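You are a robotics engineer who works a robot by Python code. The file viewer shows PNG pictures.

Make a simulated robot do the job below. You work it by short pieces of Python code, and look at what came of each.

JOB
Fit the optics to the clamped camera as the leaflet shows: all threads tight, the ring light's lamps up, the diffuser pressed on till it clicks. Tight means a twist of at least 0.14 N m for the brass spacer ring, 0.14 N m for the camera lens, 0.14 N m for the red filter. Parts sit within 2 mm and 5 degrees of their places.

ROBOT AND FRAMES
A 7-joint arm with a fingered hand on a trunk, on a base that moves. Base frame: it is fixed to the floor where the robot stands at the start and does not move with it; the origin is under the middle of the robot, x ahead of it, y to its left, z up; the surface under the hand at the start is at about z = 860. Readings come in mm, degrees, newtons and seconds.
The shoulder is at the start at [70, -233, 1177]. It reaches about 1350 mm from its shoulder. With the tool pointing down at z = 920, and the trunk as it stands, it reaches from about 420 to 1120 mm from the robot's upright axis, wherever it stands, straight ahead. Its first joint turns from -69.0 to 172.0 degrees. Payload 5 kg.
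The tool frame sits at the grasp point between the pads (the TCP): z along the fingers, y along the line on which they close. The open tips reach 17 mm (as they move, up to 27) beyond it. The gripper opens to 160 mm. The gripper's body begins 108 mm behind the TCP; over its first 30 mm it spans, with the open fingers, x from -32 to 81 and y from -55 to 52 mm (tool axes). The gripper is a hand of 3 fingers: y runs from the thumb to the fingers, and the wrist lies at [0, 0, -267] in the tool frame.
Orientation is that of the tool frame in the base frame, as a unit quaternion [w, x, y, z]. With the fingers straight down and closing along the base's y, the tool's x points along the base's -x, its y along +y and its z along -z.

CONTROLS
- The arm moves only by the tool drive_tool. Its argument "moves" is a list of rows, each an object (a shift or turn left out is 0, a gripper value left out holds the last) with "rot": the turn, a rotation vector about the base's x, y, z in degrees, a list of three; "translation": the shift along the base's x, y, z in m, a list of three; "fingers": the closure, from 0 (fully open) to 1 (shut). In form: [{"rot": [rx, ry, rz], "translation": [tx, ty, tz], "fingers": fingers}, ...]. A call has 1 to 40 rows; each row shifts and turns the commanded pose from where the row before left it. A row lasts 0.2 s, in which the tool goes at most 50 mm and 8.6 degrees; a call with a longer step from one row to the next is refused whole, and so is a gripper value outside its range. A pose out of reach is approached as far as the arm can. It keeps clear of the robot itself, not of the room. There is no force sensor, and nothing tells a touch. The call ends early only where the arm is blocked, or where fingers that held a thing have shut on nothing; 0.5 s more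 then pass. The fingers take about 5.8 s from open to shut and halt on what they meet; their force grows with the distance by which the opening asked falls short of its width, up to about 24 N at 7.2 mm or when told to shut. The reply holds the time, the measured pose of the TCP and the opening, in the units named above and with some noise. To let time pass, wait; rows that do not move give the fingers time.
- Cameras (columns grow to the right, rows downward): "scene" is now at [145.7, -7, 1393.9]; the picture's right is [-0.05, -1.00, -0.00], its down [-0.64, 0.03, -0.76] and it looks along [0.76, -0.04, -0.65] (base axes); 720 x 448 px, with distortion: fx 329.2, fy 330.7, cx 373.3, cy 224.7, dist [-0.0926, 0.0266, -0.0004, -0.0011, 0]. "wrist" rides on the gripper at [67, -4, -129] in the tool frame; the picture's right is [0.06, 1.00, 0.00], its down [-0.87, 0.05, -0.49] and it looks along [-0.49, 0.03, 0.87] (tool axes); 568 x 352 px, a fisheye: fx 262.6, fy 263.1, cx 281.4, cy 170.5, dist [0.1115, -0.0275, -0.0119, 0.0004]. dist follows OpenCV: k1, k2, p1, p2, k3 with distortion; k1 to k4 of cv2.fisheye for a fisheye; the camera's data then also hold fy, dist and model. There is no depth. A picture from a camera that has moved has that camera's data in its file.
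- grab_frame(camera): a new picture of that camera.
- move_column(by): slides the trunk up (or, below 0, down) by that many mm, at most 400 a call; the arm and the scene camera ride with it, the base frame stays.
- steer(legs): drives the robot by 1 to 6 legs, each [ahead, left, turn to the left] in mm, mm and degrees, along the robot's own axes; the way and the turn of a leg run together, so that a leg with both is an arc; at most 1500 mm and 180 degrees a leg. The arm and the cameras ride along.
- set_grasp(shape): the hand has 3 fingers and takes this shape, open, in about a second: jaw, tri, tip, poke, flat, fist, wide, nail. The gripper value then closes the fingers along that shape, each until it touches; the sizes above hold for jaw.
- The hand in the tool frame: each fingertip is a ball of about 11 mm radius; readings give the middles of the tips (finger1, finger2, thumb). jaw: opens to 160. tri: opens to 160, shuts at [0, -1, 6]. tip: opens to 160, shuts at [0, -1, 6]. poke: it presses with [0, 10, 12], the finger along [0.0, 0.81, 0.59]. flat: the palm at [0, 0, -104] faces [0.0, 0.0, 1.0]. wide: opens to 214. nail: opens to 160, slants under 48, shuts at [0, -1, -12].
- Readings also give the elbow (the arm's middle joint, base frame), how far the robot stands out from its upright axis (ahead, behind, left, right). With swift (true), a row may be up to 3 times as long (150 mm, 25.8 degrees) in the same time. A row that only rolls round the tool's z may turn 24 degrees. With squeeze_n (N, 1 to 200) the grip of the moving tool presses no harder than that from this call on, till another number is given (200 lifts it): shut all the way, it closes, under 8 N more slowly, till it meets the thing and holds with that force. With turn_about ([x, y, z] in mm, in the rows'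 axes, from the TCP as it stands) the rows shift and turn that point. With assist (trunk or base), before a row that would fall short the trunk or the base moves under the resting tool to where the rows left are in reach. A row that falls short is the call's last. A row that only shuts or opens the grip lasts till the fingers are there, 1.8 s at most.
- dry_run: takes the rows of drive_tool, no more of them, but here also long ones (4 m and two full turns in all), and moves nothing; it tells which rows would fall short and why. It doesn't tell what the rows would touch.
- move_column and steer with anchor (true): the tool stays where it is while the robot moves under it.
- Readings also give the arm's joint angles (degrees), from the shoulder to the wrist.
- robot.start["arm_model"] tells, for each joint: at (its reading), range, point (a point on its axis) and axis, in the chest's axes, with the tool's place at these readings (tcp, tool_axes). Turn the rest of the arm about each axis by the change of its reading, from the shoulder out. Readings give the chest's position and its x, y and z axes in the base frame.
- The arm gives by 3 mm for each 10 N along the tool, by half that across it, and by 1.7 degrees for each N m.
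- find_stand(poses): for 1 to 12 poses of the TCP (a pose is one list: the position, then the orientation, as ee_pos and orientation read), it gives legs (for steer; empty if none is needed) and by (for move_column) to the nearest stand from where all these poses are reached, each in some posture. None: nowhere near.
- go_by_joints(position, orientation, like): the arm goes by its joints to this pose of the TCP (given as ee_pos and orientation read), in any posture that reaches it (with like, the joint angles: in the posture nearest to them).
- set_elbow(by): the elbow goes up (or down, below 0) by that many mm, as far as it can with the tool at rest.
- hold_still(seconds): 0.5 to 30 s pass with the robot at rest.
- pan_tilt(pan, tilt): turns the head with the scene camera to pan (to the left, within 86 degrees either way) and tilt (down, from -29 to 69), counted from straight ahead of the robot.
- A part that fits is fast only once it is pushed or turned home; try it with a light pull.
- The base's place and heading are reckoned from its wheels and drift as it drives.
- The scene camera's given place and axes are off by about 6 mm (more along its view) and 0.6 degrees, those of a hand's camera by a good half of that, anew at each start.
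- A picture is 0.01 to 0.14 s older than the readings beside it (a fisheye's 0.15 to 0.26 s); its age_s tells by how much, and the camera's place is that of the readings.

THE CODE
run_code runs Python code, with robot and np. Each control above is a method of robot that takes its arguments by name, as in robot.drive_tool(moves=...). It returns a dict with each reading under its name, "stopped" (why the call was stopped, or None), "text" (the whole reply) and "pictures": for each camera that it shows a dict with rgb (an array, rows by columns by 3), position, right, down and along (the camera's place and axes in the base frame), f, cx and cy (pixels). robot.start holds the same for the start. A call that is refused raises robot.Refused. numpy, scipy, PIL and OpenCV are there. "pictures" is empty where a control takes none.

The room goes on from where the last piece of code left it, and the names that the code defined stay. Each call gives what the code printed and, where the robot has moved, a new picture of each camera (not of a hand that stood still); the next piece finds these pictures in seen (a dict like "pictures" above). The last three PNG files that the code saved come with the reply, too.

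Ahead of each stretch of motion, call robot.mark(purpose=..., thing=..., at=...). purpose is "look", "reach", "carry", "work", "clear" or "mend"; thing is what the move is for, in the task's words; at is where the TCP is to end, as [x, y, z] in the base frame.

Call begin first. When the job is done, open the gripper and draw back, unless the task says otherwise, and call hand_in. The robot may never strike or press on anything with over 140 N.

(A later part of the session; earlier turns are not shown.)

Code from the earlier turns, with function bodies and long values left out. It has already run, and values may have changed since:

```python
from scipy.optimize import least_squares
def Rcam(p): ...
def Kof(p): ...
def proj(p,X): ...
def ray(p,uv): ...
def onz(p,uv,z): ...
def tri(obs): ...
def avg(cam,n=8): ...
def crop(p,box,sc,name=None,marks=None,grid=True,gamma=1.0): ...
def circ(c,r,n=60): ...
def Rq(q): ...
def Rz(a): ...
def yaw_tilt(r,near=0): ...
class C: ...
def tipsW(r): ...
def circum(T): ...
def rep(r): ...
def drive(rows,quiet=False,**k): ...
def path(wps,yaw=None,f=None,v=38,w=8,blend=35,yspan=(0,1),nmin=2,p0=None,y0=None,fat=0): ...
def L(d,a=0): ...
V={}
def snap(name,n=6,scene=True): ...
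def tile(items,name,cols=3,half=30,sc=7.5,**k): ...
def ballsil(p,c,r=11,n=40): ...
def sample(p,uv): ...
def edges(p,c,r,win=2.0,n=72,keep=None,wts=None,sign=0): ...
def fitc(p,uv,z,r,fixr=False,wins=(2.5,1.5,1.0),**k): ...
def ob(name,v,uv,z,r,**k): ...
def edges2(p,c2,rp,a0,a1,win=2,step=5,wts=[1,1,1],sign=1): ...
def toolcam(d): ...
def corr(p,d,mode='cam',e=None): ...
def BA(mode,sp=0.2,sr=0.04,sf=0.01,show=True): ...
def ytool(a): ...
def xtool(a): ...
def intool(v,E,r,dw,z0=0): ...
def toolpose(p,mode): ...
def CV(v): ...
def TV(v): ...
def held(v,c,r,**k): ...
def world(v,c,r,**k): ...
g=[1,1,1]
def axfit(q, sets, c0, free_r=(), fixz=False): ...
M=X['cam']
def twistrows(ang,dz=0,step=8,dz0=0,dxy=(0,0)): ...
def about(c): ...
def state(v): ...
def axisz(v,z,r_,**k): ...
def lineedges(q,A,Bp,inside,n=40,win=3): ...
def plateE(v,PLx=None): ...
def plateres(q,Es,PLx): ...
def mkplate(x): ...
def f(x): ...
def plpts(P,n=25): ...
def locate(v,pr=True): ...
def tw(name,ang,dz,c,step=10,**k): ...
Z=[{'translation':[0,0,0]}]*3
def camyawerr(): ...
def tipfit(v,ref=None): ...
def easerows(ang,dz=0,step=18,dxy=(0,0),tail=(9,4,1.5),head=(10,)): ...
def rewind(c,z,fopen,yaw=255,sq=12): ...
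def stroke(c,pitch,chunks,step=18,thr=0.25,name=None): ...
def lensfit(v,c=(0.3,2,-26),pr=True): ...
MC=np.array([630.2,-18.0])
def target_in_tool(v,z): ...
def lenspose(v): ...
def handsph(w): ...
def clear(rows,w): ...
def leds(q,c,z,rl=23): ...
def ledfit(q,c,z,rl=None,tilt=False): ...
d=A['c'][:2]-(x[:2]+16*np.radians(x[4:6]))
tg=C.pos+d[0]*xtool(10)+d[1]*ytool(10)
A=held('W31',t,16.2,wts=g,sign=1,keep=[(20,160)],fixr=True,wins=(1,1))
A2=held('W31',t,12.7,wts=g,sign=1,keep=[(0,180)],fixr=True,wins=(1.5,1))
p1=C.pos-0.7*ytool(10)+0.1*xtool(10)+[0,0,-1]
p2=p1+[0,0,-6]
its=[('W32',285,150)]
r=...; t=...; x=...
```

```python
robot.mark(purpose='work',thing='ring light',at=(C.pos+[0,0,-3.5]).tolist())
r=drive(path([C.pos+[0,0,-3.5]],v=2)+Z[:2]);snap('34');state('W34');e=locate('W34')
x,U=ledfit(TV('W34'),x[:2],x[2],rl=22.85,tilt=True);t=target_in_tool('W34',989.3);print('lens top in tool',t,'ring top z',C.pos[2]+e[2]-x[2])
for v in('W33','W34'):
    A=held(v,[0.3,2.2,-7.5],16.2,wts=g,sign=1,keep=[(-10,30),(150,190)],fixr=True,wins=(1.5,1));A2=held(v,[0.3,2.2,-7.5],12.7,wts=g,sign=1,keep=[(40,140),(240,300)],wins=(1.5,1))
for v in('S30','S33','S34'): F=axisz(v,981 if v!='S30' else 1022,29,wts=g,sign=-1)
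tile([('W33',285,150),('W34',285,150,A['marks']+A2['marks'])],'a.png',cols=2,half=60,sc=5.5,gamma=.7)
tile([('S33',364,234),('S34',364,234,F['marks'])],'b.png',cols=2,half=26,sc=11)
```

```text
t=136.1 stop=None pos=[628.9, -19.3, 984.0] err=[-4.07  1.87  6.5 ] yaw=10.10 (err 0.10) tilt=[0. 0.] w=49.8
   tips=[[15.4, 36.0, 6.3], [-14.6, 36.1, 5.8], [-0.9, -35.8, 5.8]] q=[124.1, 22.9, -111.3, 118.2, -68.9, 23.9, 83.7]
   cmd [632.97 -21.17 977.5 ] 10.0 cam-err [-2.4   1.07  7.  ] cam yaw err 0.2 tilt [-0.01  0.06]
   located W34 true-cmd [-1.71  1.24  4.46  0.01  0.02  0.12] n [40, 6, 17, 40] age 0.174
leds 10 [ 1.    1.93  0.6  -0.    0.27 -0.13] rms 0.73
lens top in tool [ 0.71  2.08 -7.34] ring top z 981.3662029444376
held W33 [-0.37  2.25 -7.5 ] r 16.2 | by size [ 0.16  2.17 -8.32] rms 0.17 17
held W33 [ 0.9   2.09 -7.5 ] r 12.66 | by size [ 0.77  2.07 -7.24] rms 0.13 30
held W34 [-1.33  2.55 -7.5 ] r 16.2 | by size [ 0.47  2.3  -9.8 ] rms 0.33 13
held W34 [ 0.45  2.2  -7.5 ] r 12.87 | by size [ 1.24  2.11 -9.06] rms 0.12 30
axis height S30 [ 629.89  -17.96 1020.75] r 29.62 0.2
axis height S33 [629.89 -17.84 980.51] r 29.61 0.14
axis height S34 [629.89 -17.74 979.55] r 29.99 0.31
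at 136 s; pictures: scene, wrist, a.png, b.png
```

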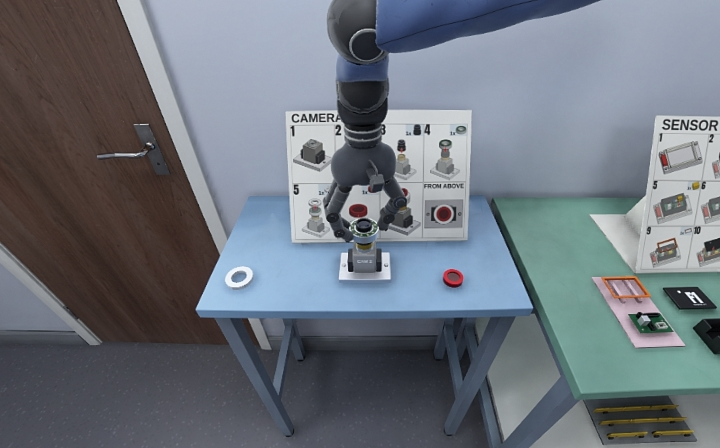

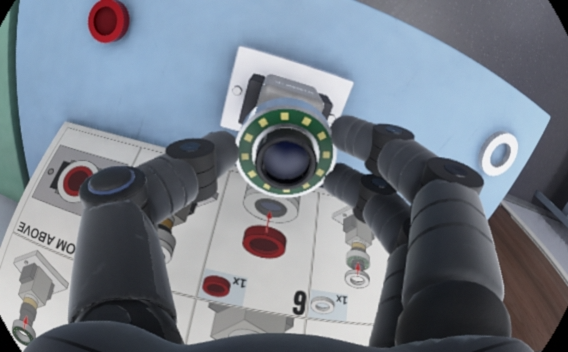

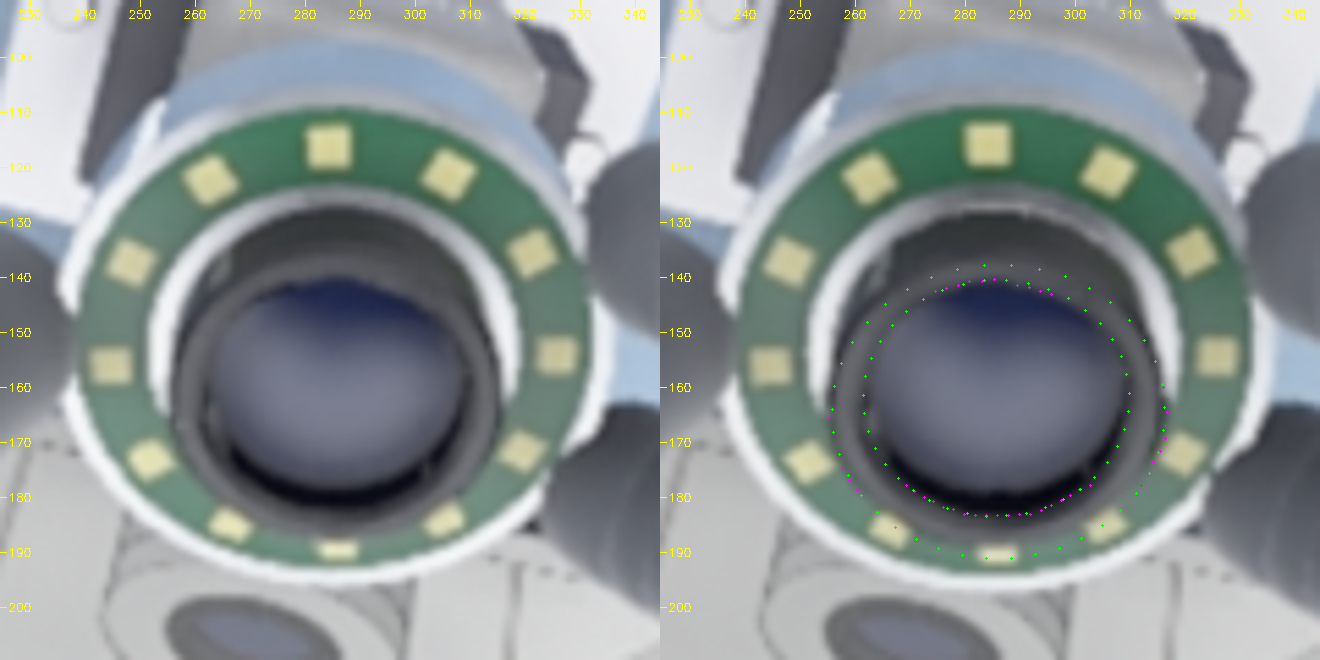

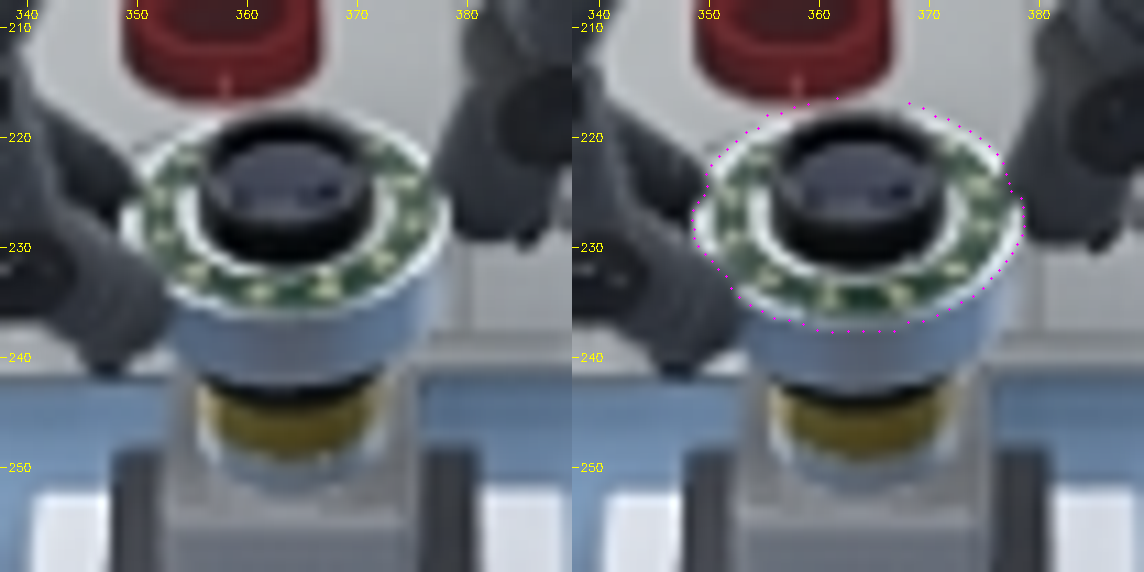

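```python
def depthfit(q,E,c,r_,z0,tilt=(0,0)):
    f=lambda z:np.linalg.norm(onz(q,E,z[0])[:,:2]-(np.array(c[:2])+(z[0]-c[2])*np.radians(tilt)),axis=1)-r_
    return least_squares(f,[z0],loss='cauchy',f_scale=.2).x[0]
its=[]
for v,c in(('W28',[0.6,-0.06,2.6]),('W30',[0.37,1.9,1.65]),('W27',[-1.6,1.5,52.3])):
    q=TV(v);O=held(v,c,28.9,wts=g,sign=-1,keep=[(-40,220)],wins=(1.5,1));I=held(v,c,16.5,wts=g,sign=1,wins=(1.5,1))
    E1=edges(q,O['c']+[0,0,17.5],O['r'],2.5,keep=[(235,305)]);E2=edges(q,I['c']+[0,0,16],I['r'],2.5,keep=[(50,130)])
    print(v,'outer',depthfit(q,E1,O['c'],O['r'],c[2]+17)-c[2] if len(E1) else None,'inner',depthfit(q,E2,I['c'],I['r'],c[2]+17)-c[2])
    its.append((v,284,145 if v!='W27' else 125,[(np.vstack([O['E'],I['E'],E1,E2]),(255,0,255))]))
tile(its,'a.png',cols=2,half=55,sc=6,gamma=.7)
mk=lambda v,cs:[(proj(CV(v),circ([M[0],M[1],z],r_,50)),col) for z,r_,col in cs]
tile([('S27',365,234,mk('S27',[(989.1,16.2,(255,0,0)),(963.1,19.2,(0,255,0)),(949.1,19.2,(255,0,255))])),('S34',364,234,mk('S34',[(989.1,16.2,(255,0,0)),(981.1,29,(0,255,255)),(963.1,29,(0,255,0))])),
 ('S16',265,215,[(proj(CV('S16'),circ([819.5,238.5,z],29,50)),col) for z,col in((878,(255,0,0)),(860,(0,255,0)))]),
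 ('W260',226,287,[(proj(CV('W260'),circ([614.5,253.5,z],29.3,50)),col) for z,col in((864,(255,0,0)),(856,(0,255,0)))])],'b.png',cols=2,half=26,sc=11,gamma=.7)
for v in('W71','W121','W260'):
    q=CV(v);c=onz(q,{'W71':(295.3,303.5),'W121':(281.3,303),'W260':(226,289)}[v],868)[0];D=world(v,c,29.3,wts=[1,0,0],sign=-1)
    E1=edges(q,D['c']-[0,0,8],D['r'],2,keep=[(235,305)]);print(868-depthfit(q,E1,D['c'],D['r']-0.3,860))
```

```text
held W28 [ 0.8  -0.03  2.6 ] r 28.93 | by size [ 0.85 -0.04  2.49] rms 0.1 52
held W28 [ 0.63 -0.12  2.6 ] r 16.58 | by size [ 0.94 -0.14  1.93] rms 0.11 67
W28 outer 17.458309298168537 inner 14.41948019072733
held W30 [0.52 1.81 1.65] r 28.73 | by size [0.13 1.83 2.44] rms 0.23 45
held W30 [0.64 1.86 1.65] r 16.42 | by size [0.33 1.89 2.3 ] rms 0.12 72
W30 outer 16.424162321635002 inner 13.694239562189335
held W27 [-1.53  1.45 52.3 ] r 28.9 | by size [-1.52  1.45 52.28] rms 0.11 52
held W27 [-1.63  1.44 52.3 ] r 16.46 | by size [-1.78  1.45 52.71] rms 0.11 69
W27 outer 15.022389044428195 inner 14.163477291530796
world W71 [619.47 253.93 868.  ] r 29.38 rms 0.15 72
9.043129830707699
world W121 [615.93 250.98 868.  ] r 29.05 rms 0.12 72
8.726807811114782
world W260 [625.36 250.79 868.  ] r 29.0 rms 0.1 72
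8.74817099950576
at 136 s; pictures: a.png, b.png
```

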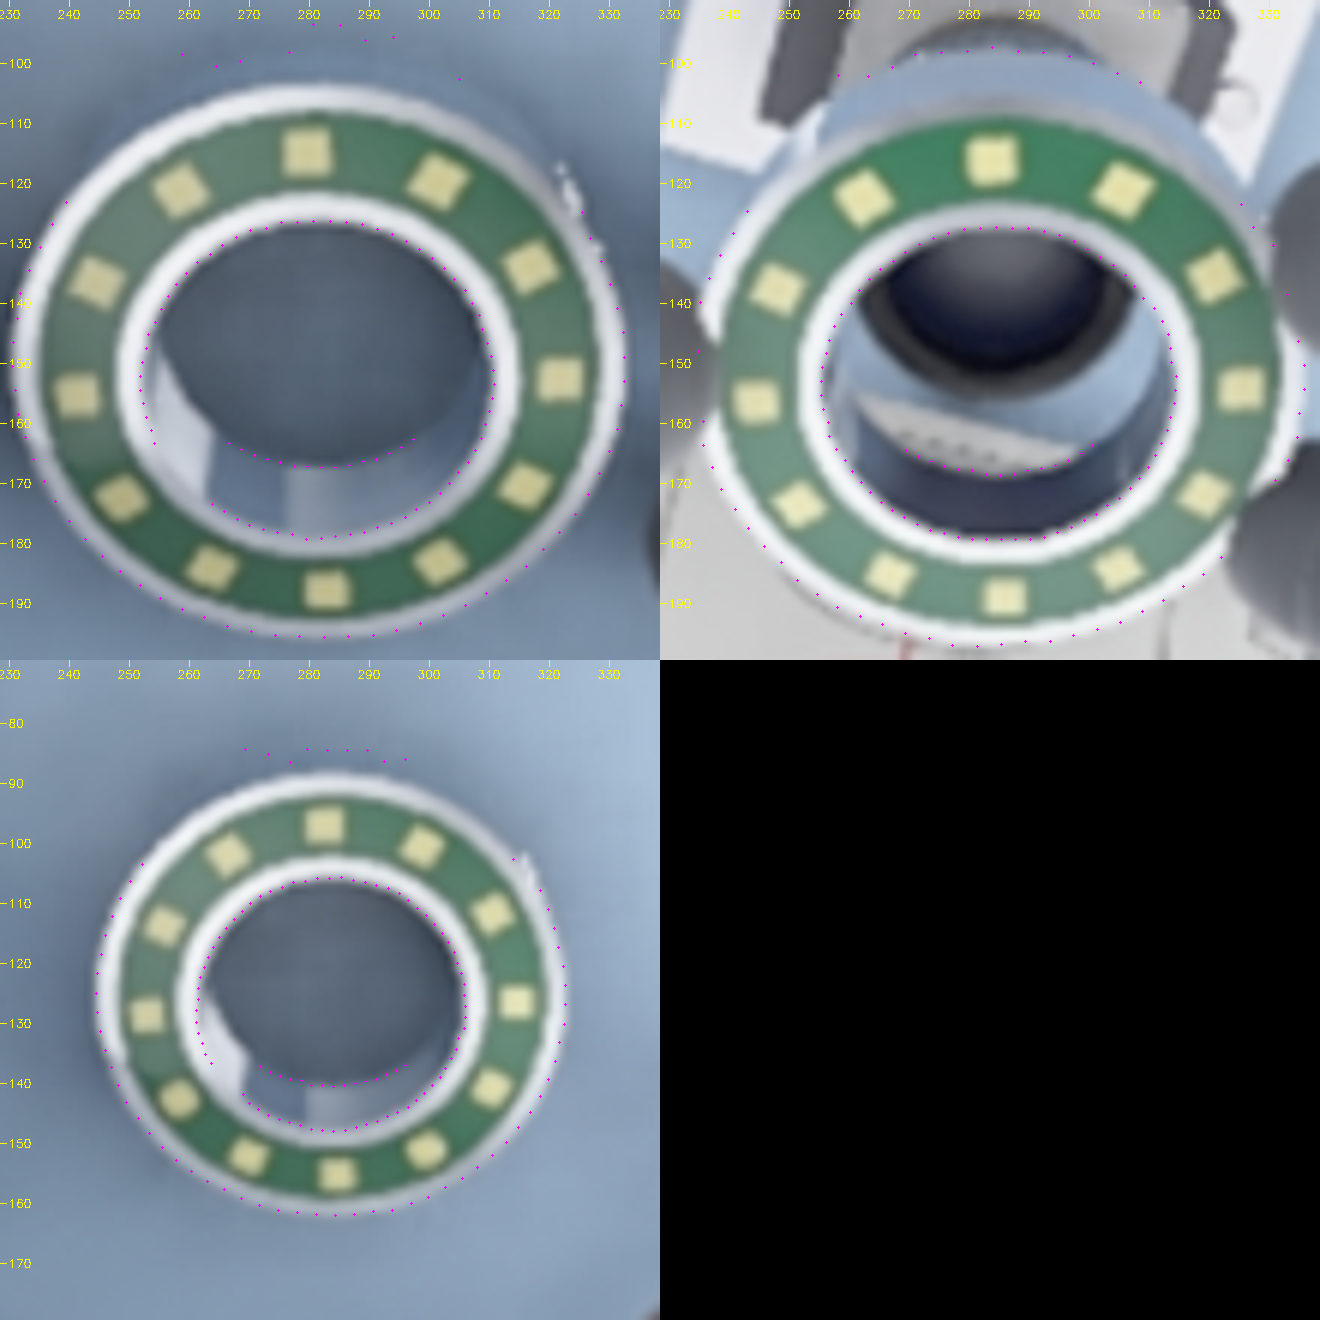

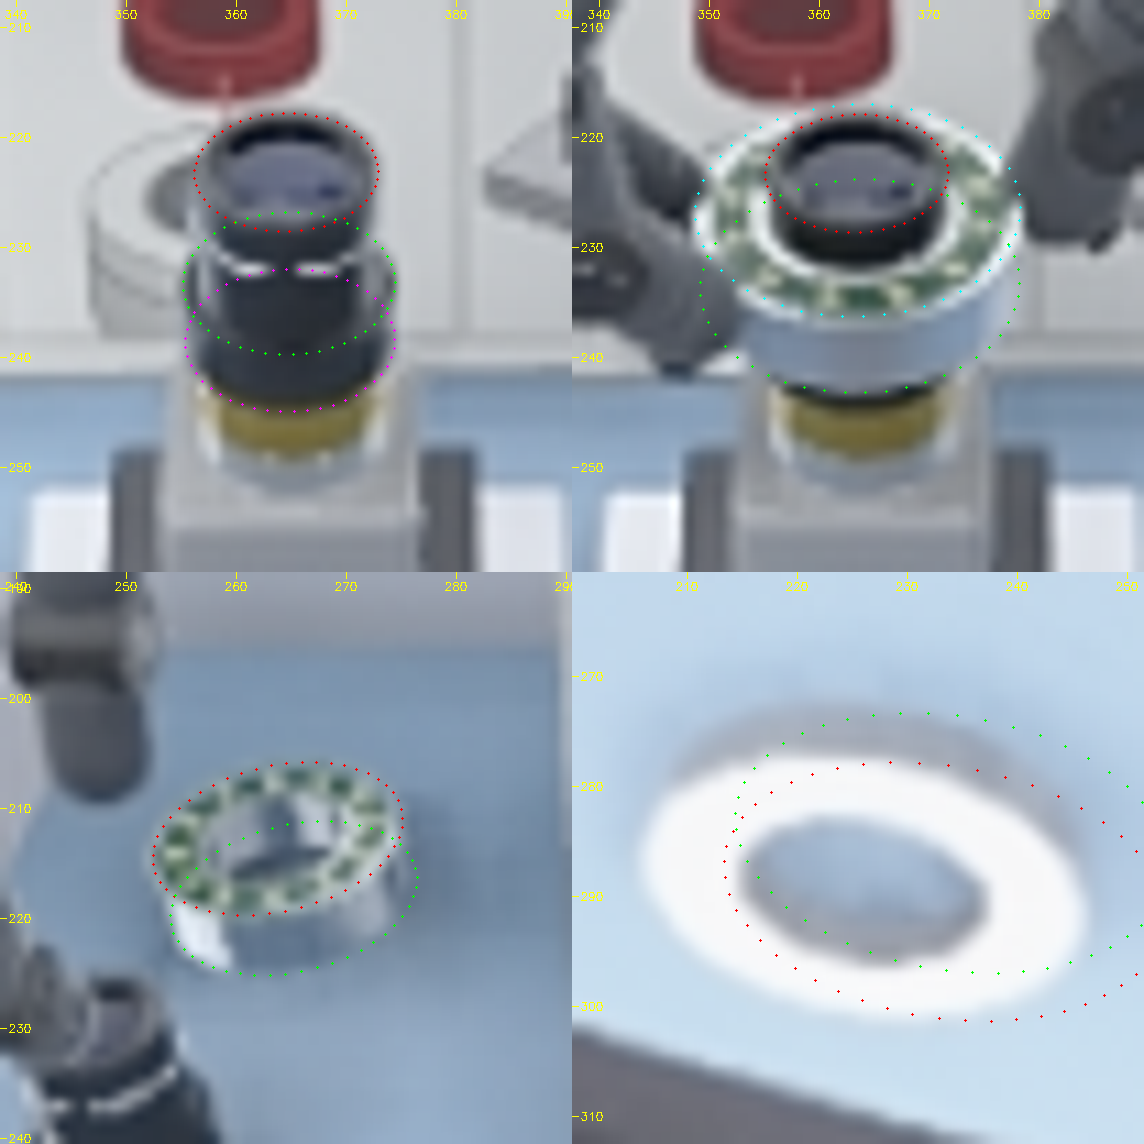

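```python
robot.mark(purpose='clear',thing='ring light',at=(C.pos+[0,0,40]).tolist())
r=drive([{'translation':[0,0,0.003],'fingers':0.56},{'fingers':0.56}])
DF=np.array([616.0,252.5,869])
tg=np.r_[DF[:2],905]-1.5*ytool(10)
rows=path([C.pos+[0,0,60],np.r_[tg[0],tg[1]-10,1000],tg],f=0.55,blend=50)+Z[:2]
robot.mark(purpose='reach',thing='diffuser',at=tg.tolist())
r=drive(rows);snap('35');state('W35')
def diffit(v,c,keep=None):
    O=held(v,c,29.2,wts=[1,0,0],sign=-1,keep=keep,wins=(4,2,1));I=held(v,O['c'],16.6,wts=[1,0,0],sign=1,wins=(2,1));return O,I
O,I=diffit('W35',[0,1.5,38])
crop(V['W35'],(190,70,390,210),6,'a.png',marks=O['marks']+I['marks'])
crop(V['S35'],(190,170,400,310),6,'b.png')
```

```text
t=137.0 stop=None pos=[630.1, -19.0, 984.1] err=[-2.87  2.17  3.6 ] yaw=9.98 (err -0.02) tilt=[0. 0.] w=64.2
   tips=[[15.2, 42.7, 6.3], [-14.3, 42.8, 5.4], [-0.5, -44.0, 5.4]] q=[124.1, 22.9, -111.3, 118.2, -69.0, 23.9, 83.8]
t=140.3 stop=None pos=[613.3, 253.4, 907.5] err=[-2.96  2.38  2.5 ] yaw=9.98 (err -0.02) tilt=[ 0.01 -0.11] w=71.7
   tips=[[14.8, 45.5, 6.0], [-14.8, 46.5, 5.7], [0.1, -48.2, 5.0]] q=[116.6, -4.6, -108.6, 100.0, -65.1, 22.4, 95.1]
   cmd [616.26 251.02 905.  ] 10.0 cam-err [-2.23  3.75  2.07] cam yaw err 0.25 tilt [-0.03  0.02]
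held W35 [-0.92  0.16 38.  ] r 29.34 | by size [-0.59  0.15 37.17] rms 0.11 72
held W35 [-0.9   0.17 38.  ] r 16.89 | by size [ 0.24  0.1  35.1 ] rms 0.1 72
at 140 s; pictures: scene, wrist, a.png, b.png
```

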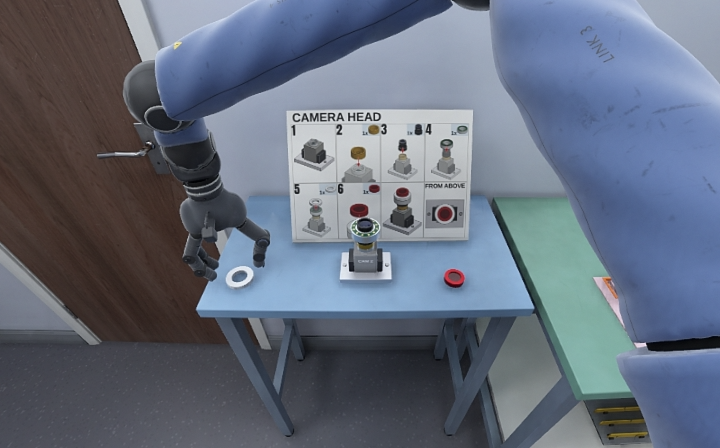

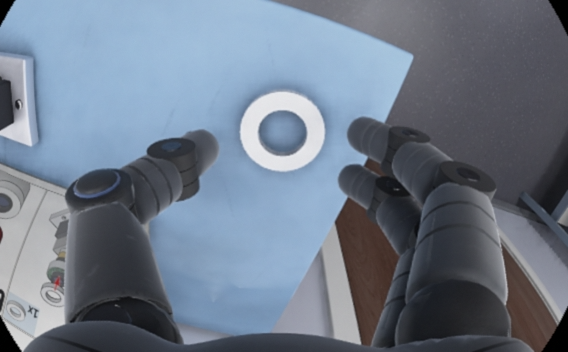

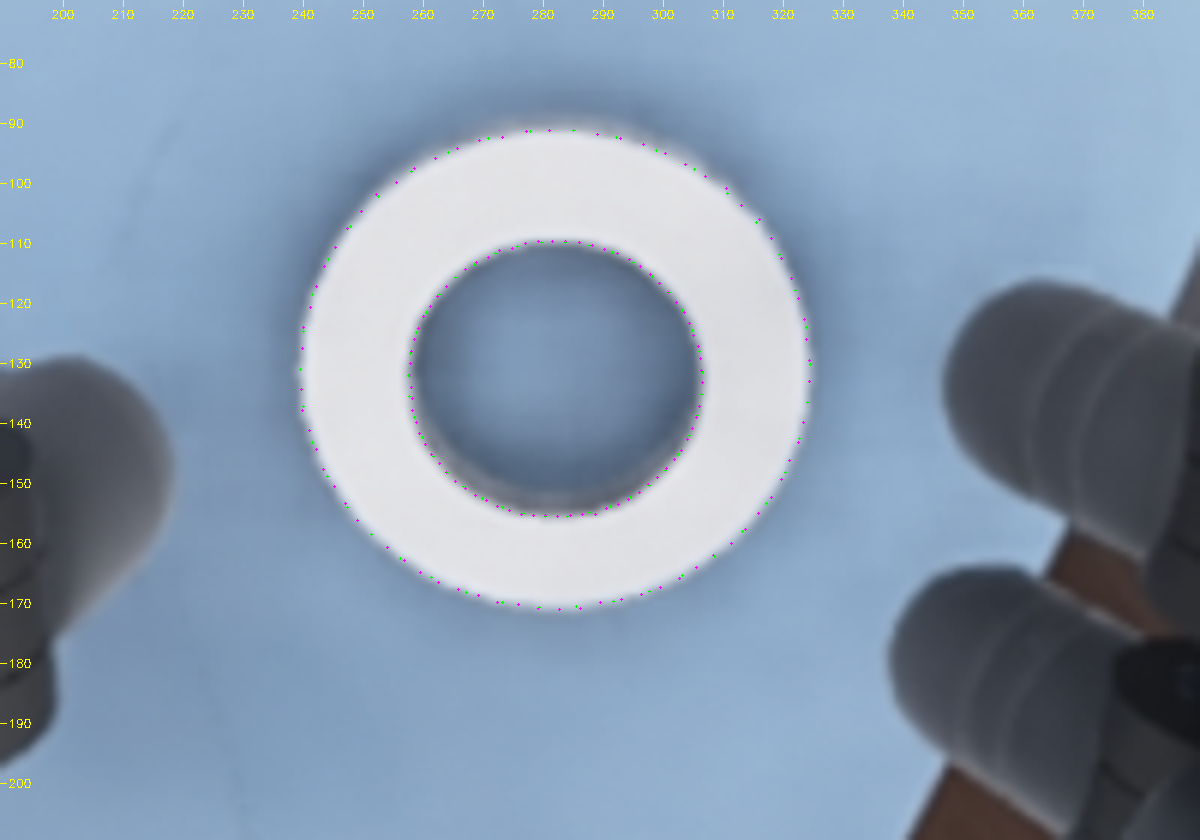

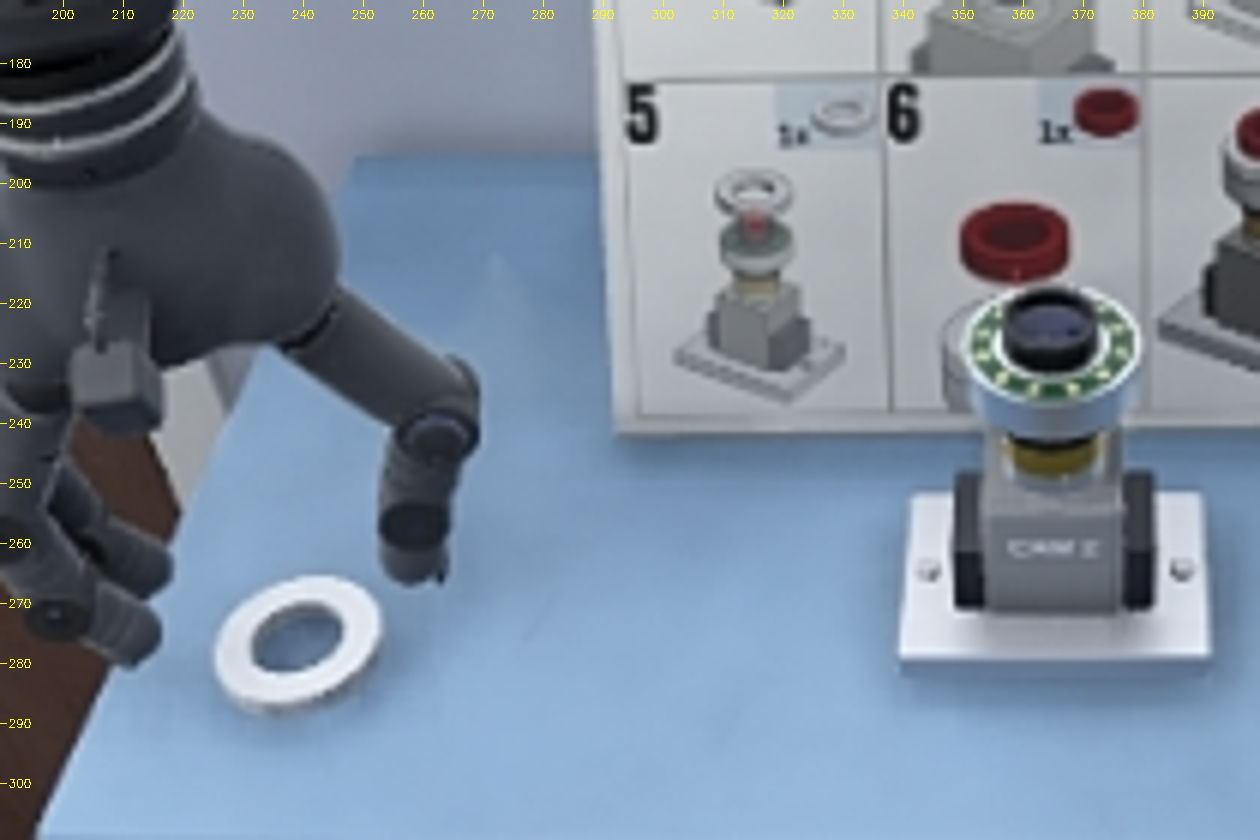

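```python
tg=C.pos-0.3*xtool(10)-1.6*ytool(10);tg[2]=875.0
robot.mark(purpose='reach',thing='diffuser',at=tg.tolist())
r=drive(path([tg],f=0.6,v=9)+Z[:2]);snap('36');state('W36')
O,I=diffit('W36',[0,1.7,7.5])
crop(V['W36'],(180,80,390,220),6,'a.png',marks=O['marks']+I['marks'])
crop(V['S36'],(195,235,285,310),11,'b.png')
```

```text
t=142.0 stop=None pos=[613.3, 252.8, 878.5] err=[-3.53  3.3   3.5 ] yaw=9.98 (err -0.02) tilt=[0. 0.] w=63.8
   tips=[[15.1, 41.7, 6.3], [-14.0, 42.4, 6.6], [-0.2, -44.3, 4.4]] q=[114.4, -4.8, -109.7, 100.0, -64.3, 20.1, 95.1]
   cmd [616.83 249.5  875.  ] 10.0 cam-err [-1.86  4.21  4.48] cam yaw err 0.25 tilt [-0.05  0.17]
held W36 [0.64 1.26 7.5 ] r 28.93 | by size [0.05 1.31 8.78] rms 0.11 72
held W36 [0.65 1.24 7.5 ] r 16.73 | by size [1.16 1.21 6.42] rms 0.11 72
at 142 s; pictures: scene, wrist, a.png, b.png
```

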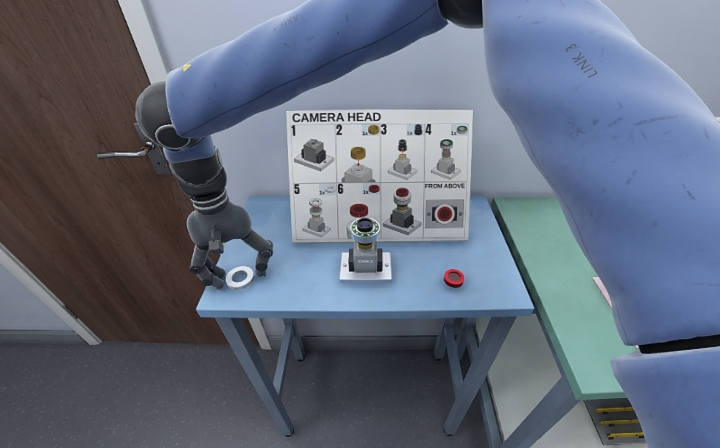

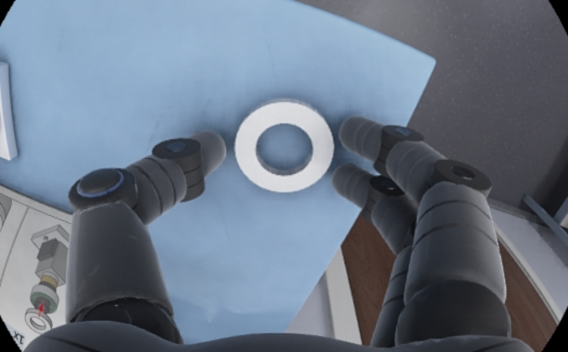

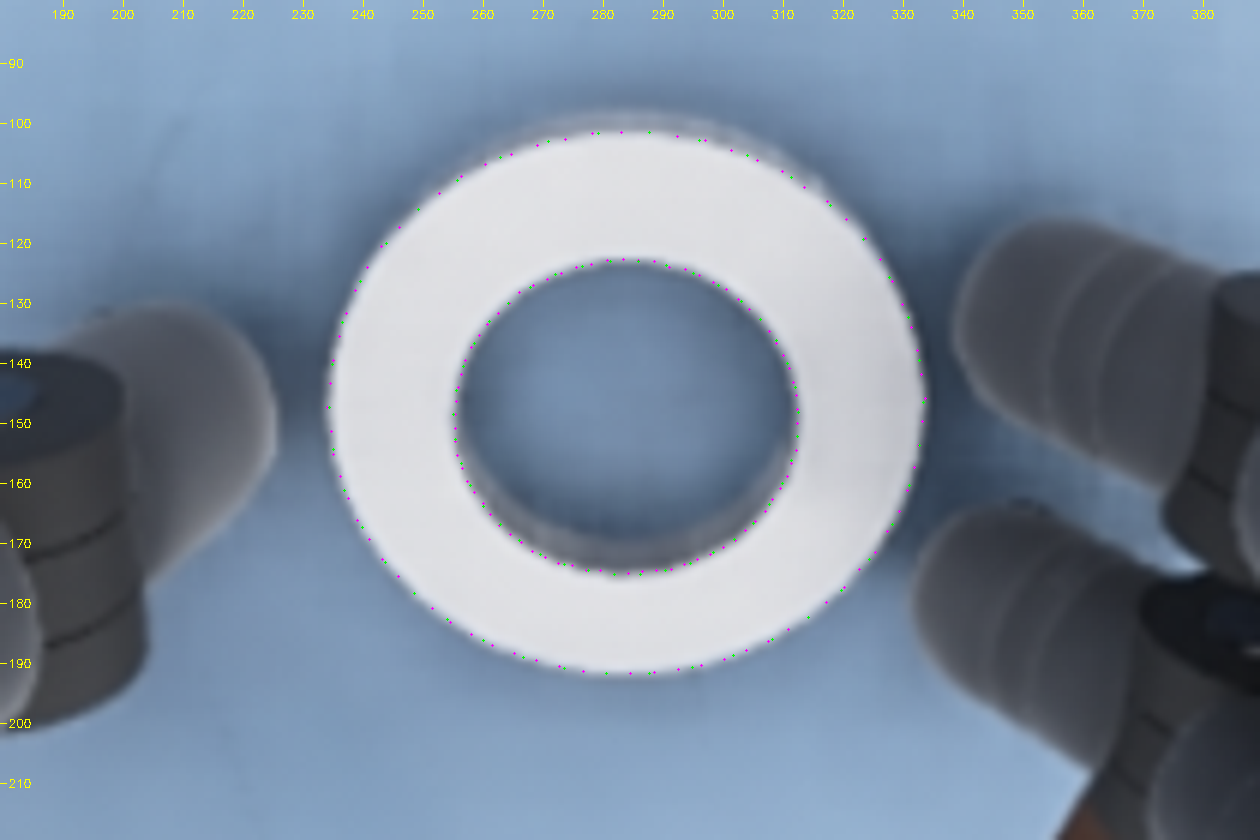

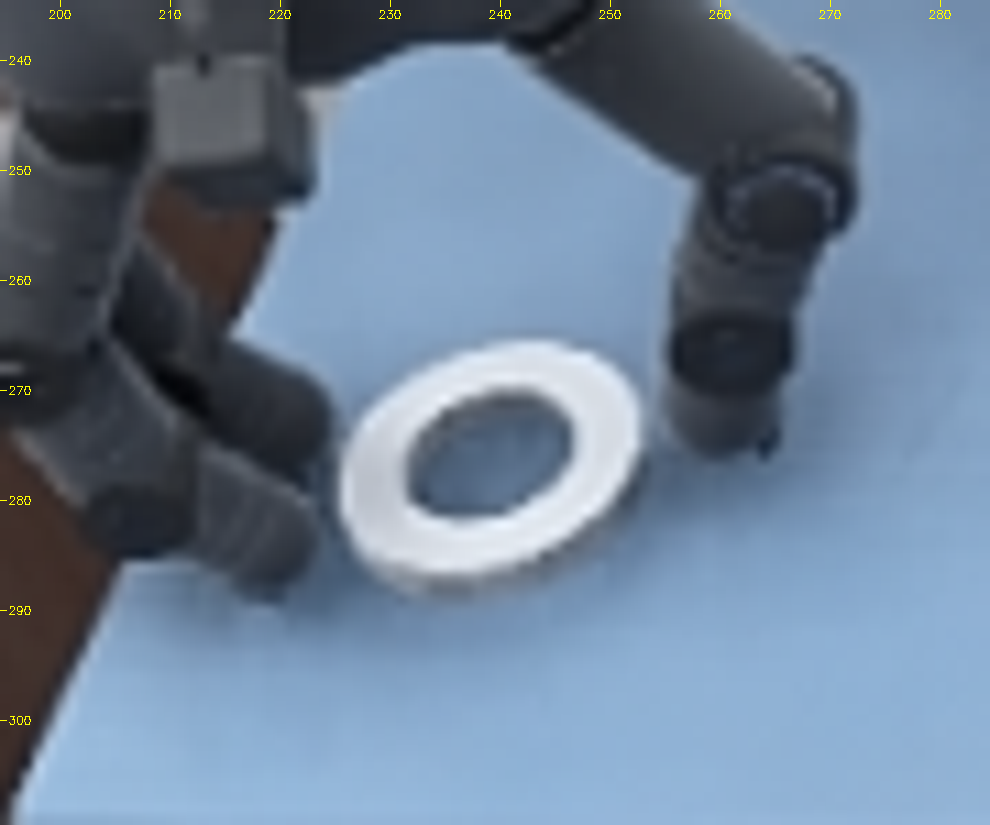

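```python
r=drive([{'fingers':1.0}],squeeze_n=10);snap('37',4,False);O,I=diffit('W37',[0,1.7,8])
def difpose(v,c):
    O,I=diffit(v,c);x,e=axfit(TV(v),[(O['E'],0,29.05),(I['E'],0,16.8)],O['c']);print('   pose',x,round(e,2));return x,O['marks']+I['marks']
difpose('W36',[0,1.5,8]);difpose('W37',[0,1.7,8])
robot.mark(purpose='carry',thing='diffuser',at=[631,-20,1012])
r=drive(path([C.pos+[0,0,16]],v=6)+Z[:1]);snap('38',4);x,m=difpose('W38',[0,1.7,8])
tile([('W37',285,150),('W38',285,150,m)],'a.png',cols=2,half=70,sc=5)
crop(V['S38'],(195,235,285,310),11,'b.png')
```

```text
t=143.3 stop=None pos=[613.6, 252.8, 878.4] err=[-3.23  3.3   3.4 ] yaw=9.98 (err -0.02) tilt=[0. 0.] w=50.1
   tips=[[15.0, 36.1, 5.8], [-14.6, 34.9, 6.0], [0.5, -36.5, 4.9]] q=[114.4, -4.9, -109.7, 99.9, -64.4, 20.1, 95.1]
held W37 [0.87 1.13 8.  ] r 29.01 | by size [0.44 1.16 8.93] rms 0.13 66
held W37 [0.86 1.15 8.  ] r 16.81 | by size [1.66 1.09 6.27] rms 0.1 72
held W36 [0.41 1.29 8.  ] r 29.03 | by size [0.05 1.31 8.78] rms 0.11 72
held W36 [0.42 1.26 8.  ] r 16.79 | by size [1.17 1.21 6.42] rms 0.11 72
   pose [ 0.38  1.28  8.08 -0.01  0.02] 0.07
held W37 [0.87 1.13 8.  ] r 29.01 | by size [0.44 1.16 8.93] rms 0.13 66
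held W37 [0.86 1.15 8.  ] r 16.81 | by size [1.66 1.09 6.27] rms 0.1 72
   pose [ 0.84  1.17  8.05  0.06 -0.26] 0.07
t=144.7 stop=None pos=[614.3, 252.1, 894.1] err=[-2.53  2.6   3.1 ] yaw=9.98 (err -0.02) tilt=[ 0.01 -0.11] w=49.8
   tips=[[14.6, 35.1, 5.8], [-14.6, 34.9, 6.0], [0.5, -36.5, 4.9]] q=[115.4, -4.6, -108.8, 99.9, -65.2, 21.2, 94.9]
held W38 [0.87 1.08 8.  ] r 28.99 | by size [0.42 1.12 8.98] rms 0.13 64
held W38 [0.84 1.09 8.  ] r 16.84 | by size [1.74 1.02 6.05] rms 0.08 72
   pose [0.83 1.08 8.04 0.03 0.04] 0.07
at 145 s; pictures: scene, wrist, a.png, b.png
```

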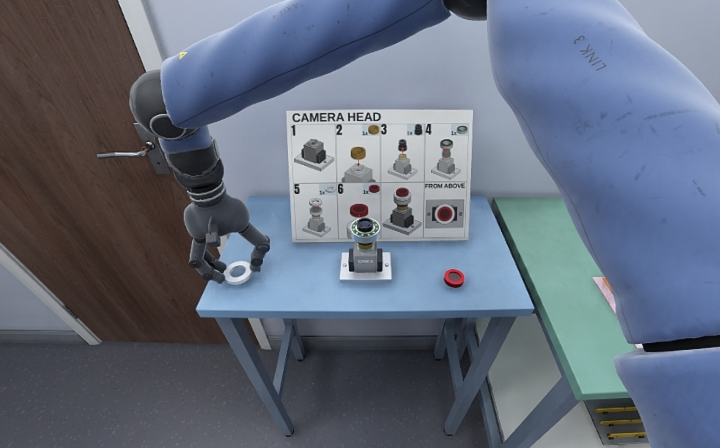

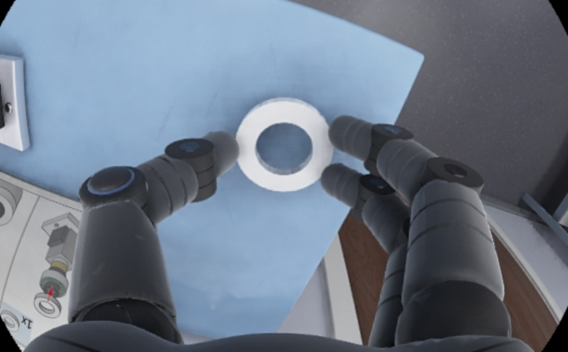

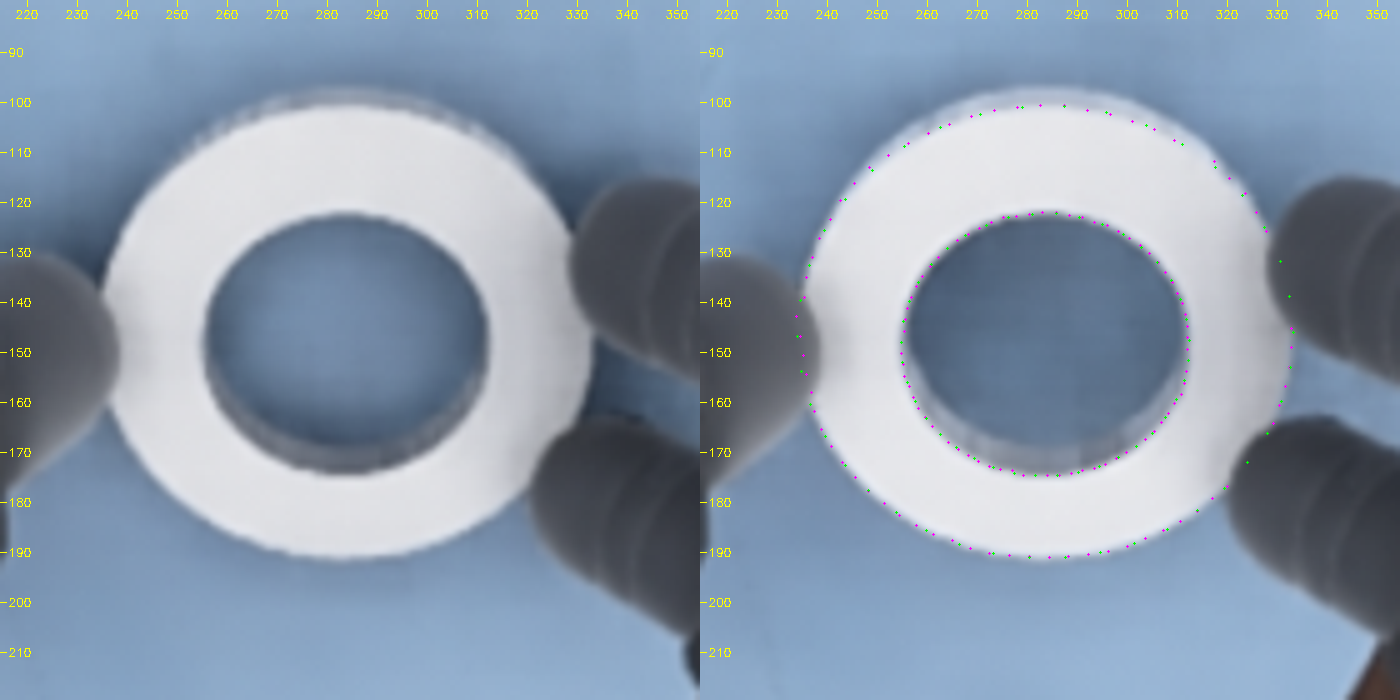

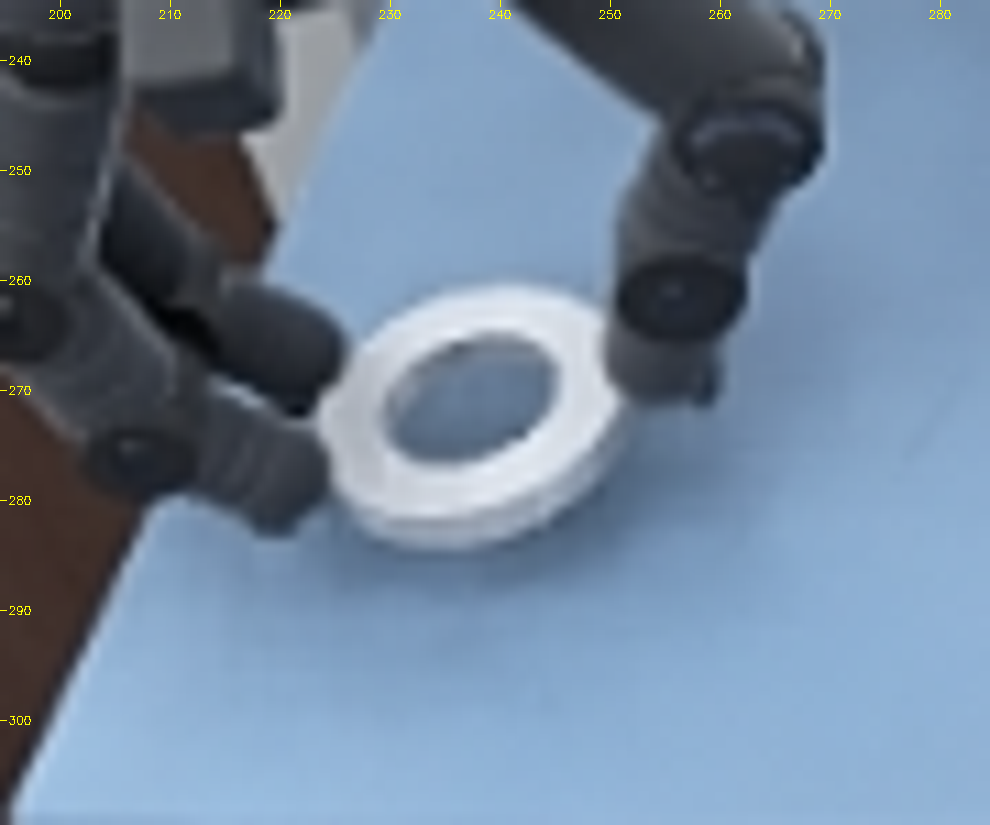

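```python
tg=np.array([633.2,-20.1,1009.0])
robot.mark(purpose='carry',thing='diffuser',at=tg.tolist())
rows=path([np.r_[C.pos[0]+3,C.pos[1]-45,1035],tg+[0,0,30],tg],blend=70,v=32)
# keep the last corner tight so that the diffuser comes down vertically
rows=path([np.r_[C.pos[0]+3,C.pos[1]-45,1035],tg+[0,0,32],tg],blend=70,v=32)+Z[:2]
P=C.pos+np.cumsum([np.array(m['translation'])*1000 for m in rows],0);print(P.round(0))
r=drive(rows);snap('39');state('W39');e=locate('W39');x,m=difpose('W39',[0.8,1.1,8]);t=target_in_tool('W39',989.3);print('lens top in tool',t)
A=held('W39',t+[-0.6,-0.3,0],16.2,wts=g,sign=1,keep=[(20,160)],fixr=True,wins=(1.5,1));A2=held('W39',A['c'],12.7,wts=g,sign=1,keep=[(0,180)],fixr=True,wins=(1.5,1))
crop(V['W39'],(225,90,345,200),9,'a.png',marks=A['marks']+A2['marks']+m,gamma=.7)
crop(V['S39'],(315,175,415,275),9,'b.png')
```

```text
[[ 617.  248.  897.]
 [ 617.  242.  914.]
 [ 618.  233.  943.]
 [ 619.  224.  973.]
 [ 619.  210. 1000.]
 [ 621.  189. 1021.]
 [ 622.  161. 1033.]
 [ 624.  131. 1037.]
 [ 626.  100. 1038.]
 [ 628.   70. 1039.]
 [ 630.   39. 1039.]
 [ 631.    9. 1040.]
 [ 633.  -19. 1033.]
 [ 633.  -20. 1015.]
 [ 633.  -20. 1009.]
 [ 633.  -20. 1009.]
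 [ 633.  -20. 1009.]]
t=148.3 stop=None pos=[629.9, -17.2, 1011.7] err=[-3.3  2.9  2.7] yaw=9.98 (err -0.02) tilt=[ 0.01 -0.11] w=49.8
   tips=[[14.6, 35.1, 5.8], [-14.6, 34.9, 6.0], [0.5, -36.5, 4.9]] q=[126.1, 22.9, -110.4, 117.6, -69.9, 26.5, 83.4]
   cmd [ 633.2  -20.1 1009. ] 10.0 cam-err [-3.2   1.96  2.25] cam yaw err 0.17 tilt [-0.05  0.01]
   located W39 true-cmd [-1.89  1.93  1.51  0.02  0.02  0.05] n [40, 5, 29, 40] age 0.172
held W39 [0.83 1.07 8.  ] r 28.96 | by size [0.3  1.11 9.15] rms 0.18 60
held W39 [0.81 1.05 8.  ] r 16.76 | by size [1.42 1.01 6.69] rms 0.1 72
   pose [ 0.59  1.06  8.51 -0.14  0.17] 0.06
lens top in tool [ 1.06  0.36 21.21]
held W39 [ 0.59 -0.48 21.21] r 16.2 | by size [-0.71 -0.33 23.59] rms 0.19 23
held W39 [ 0.71  0.34 21.21] r 12.7 | by size [ 4.17  0.07 14.59] rms 0.15 33
at 148 s; pictures: scene, wrist, a.png, b.png
```

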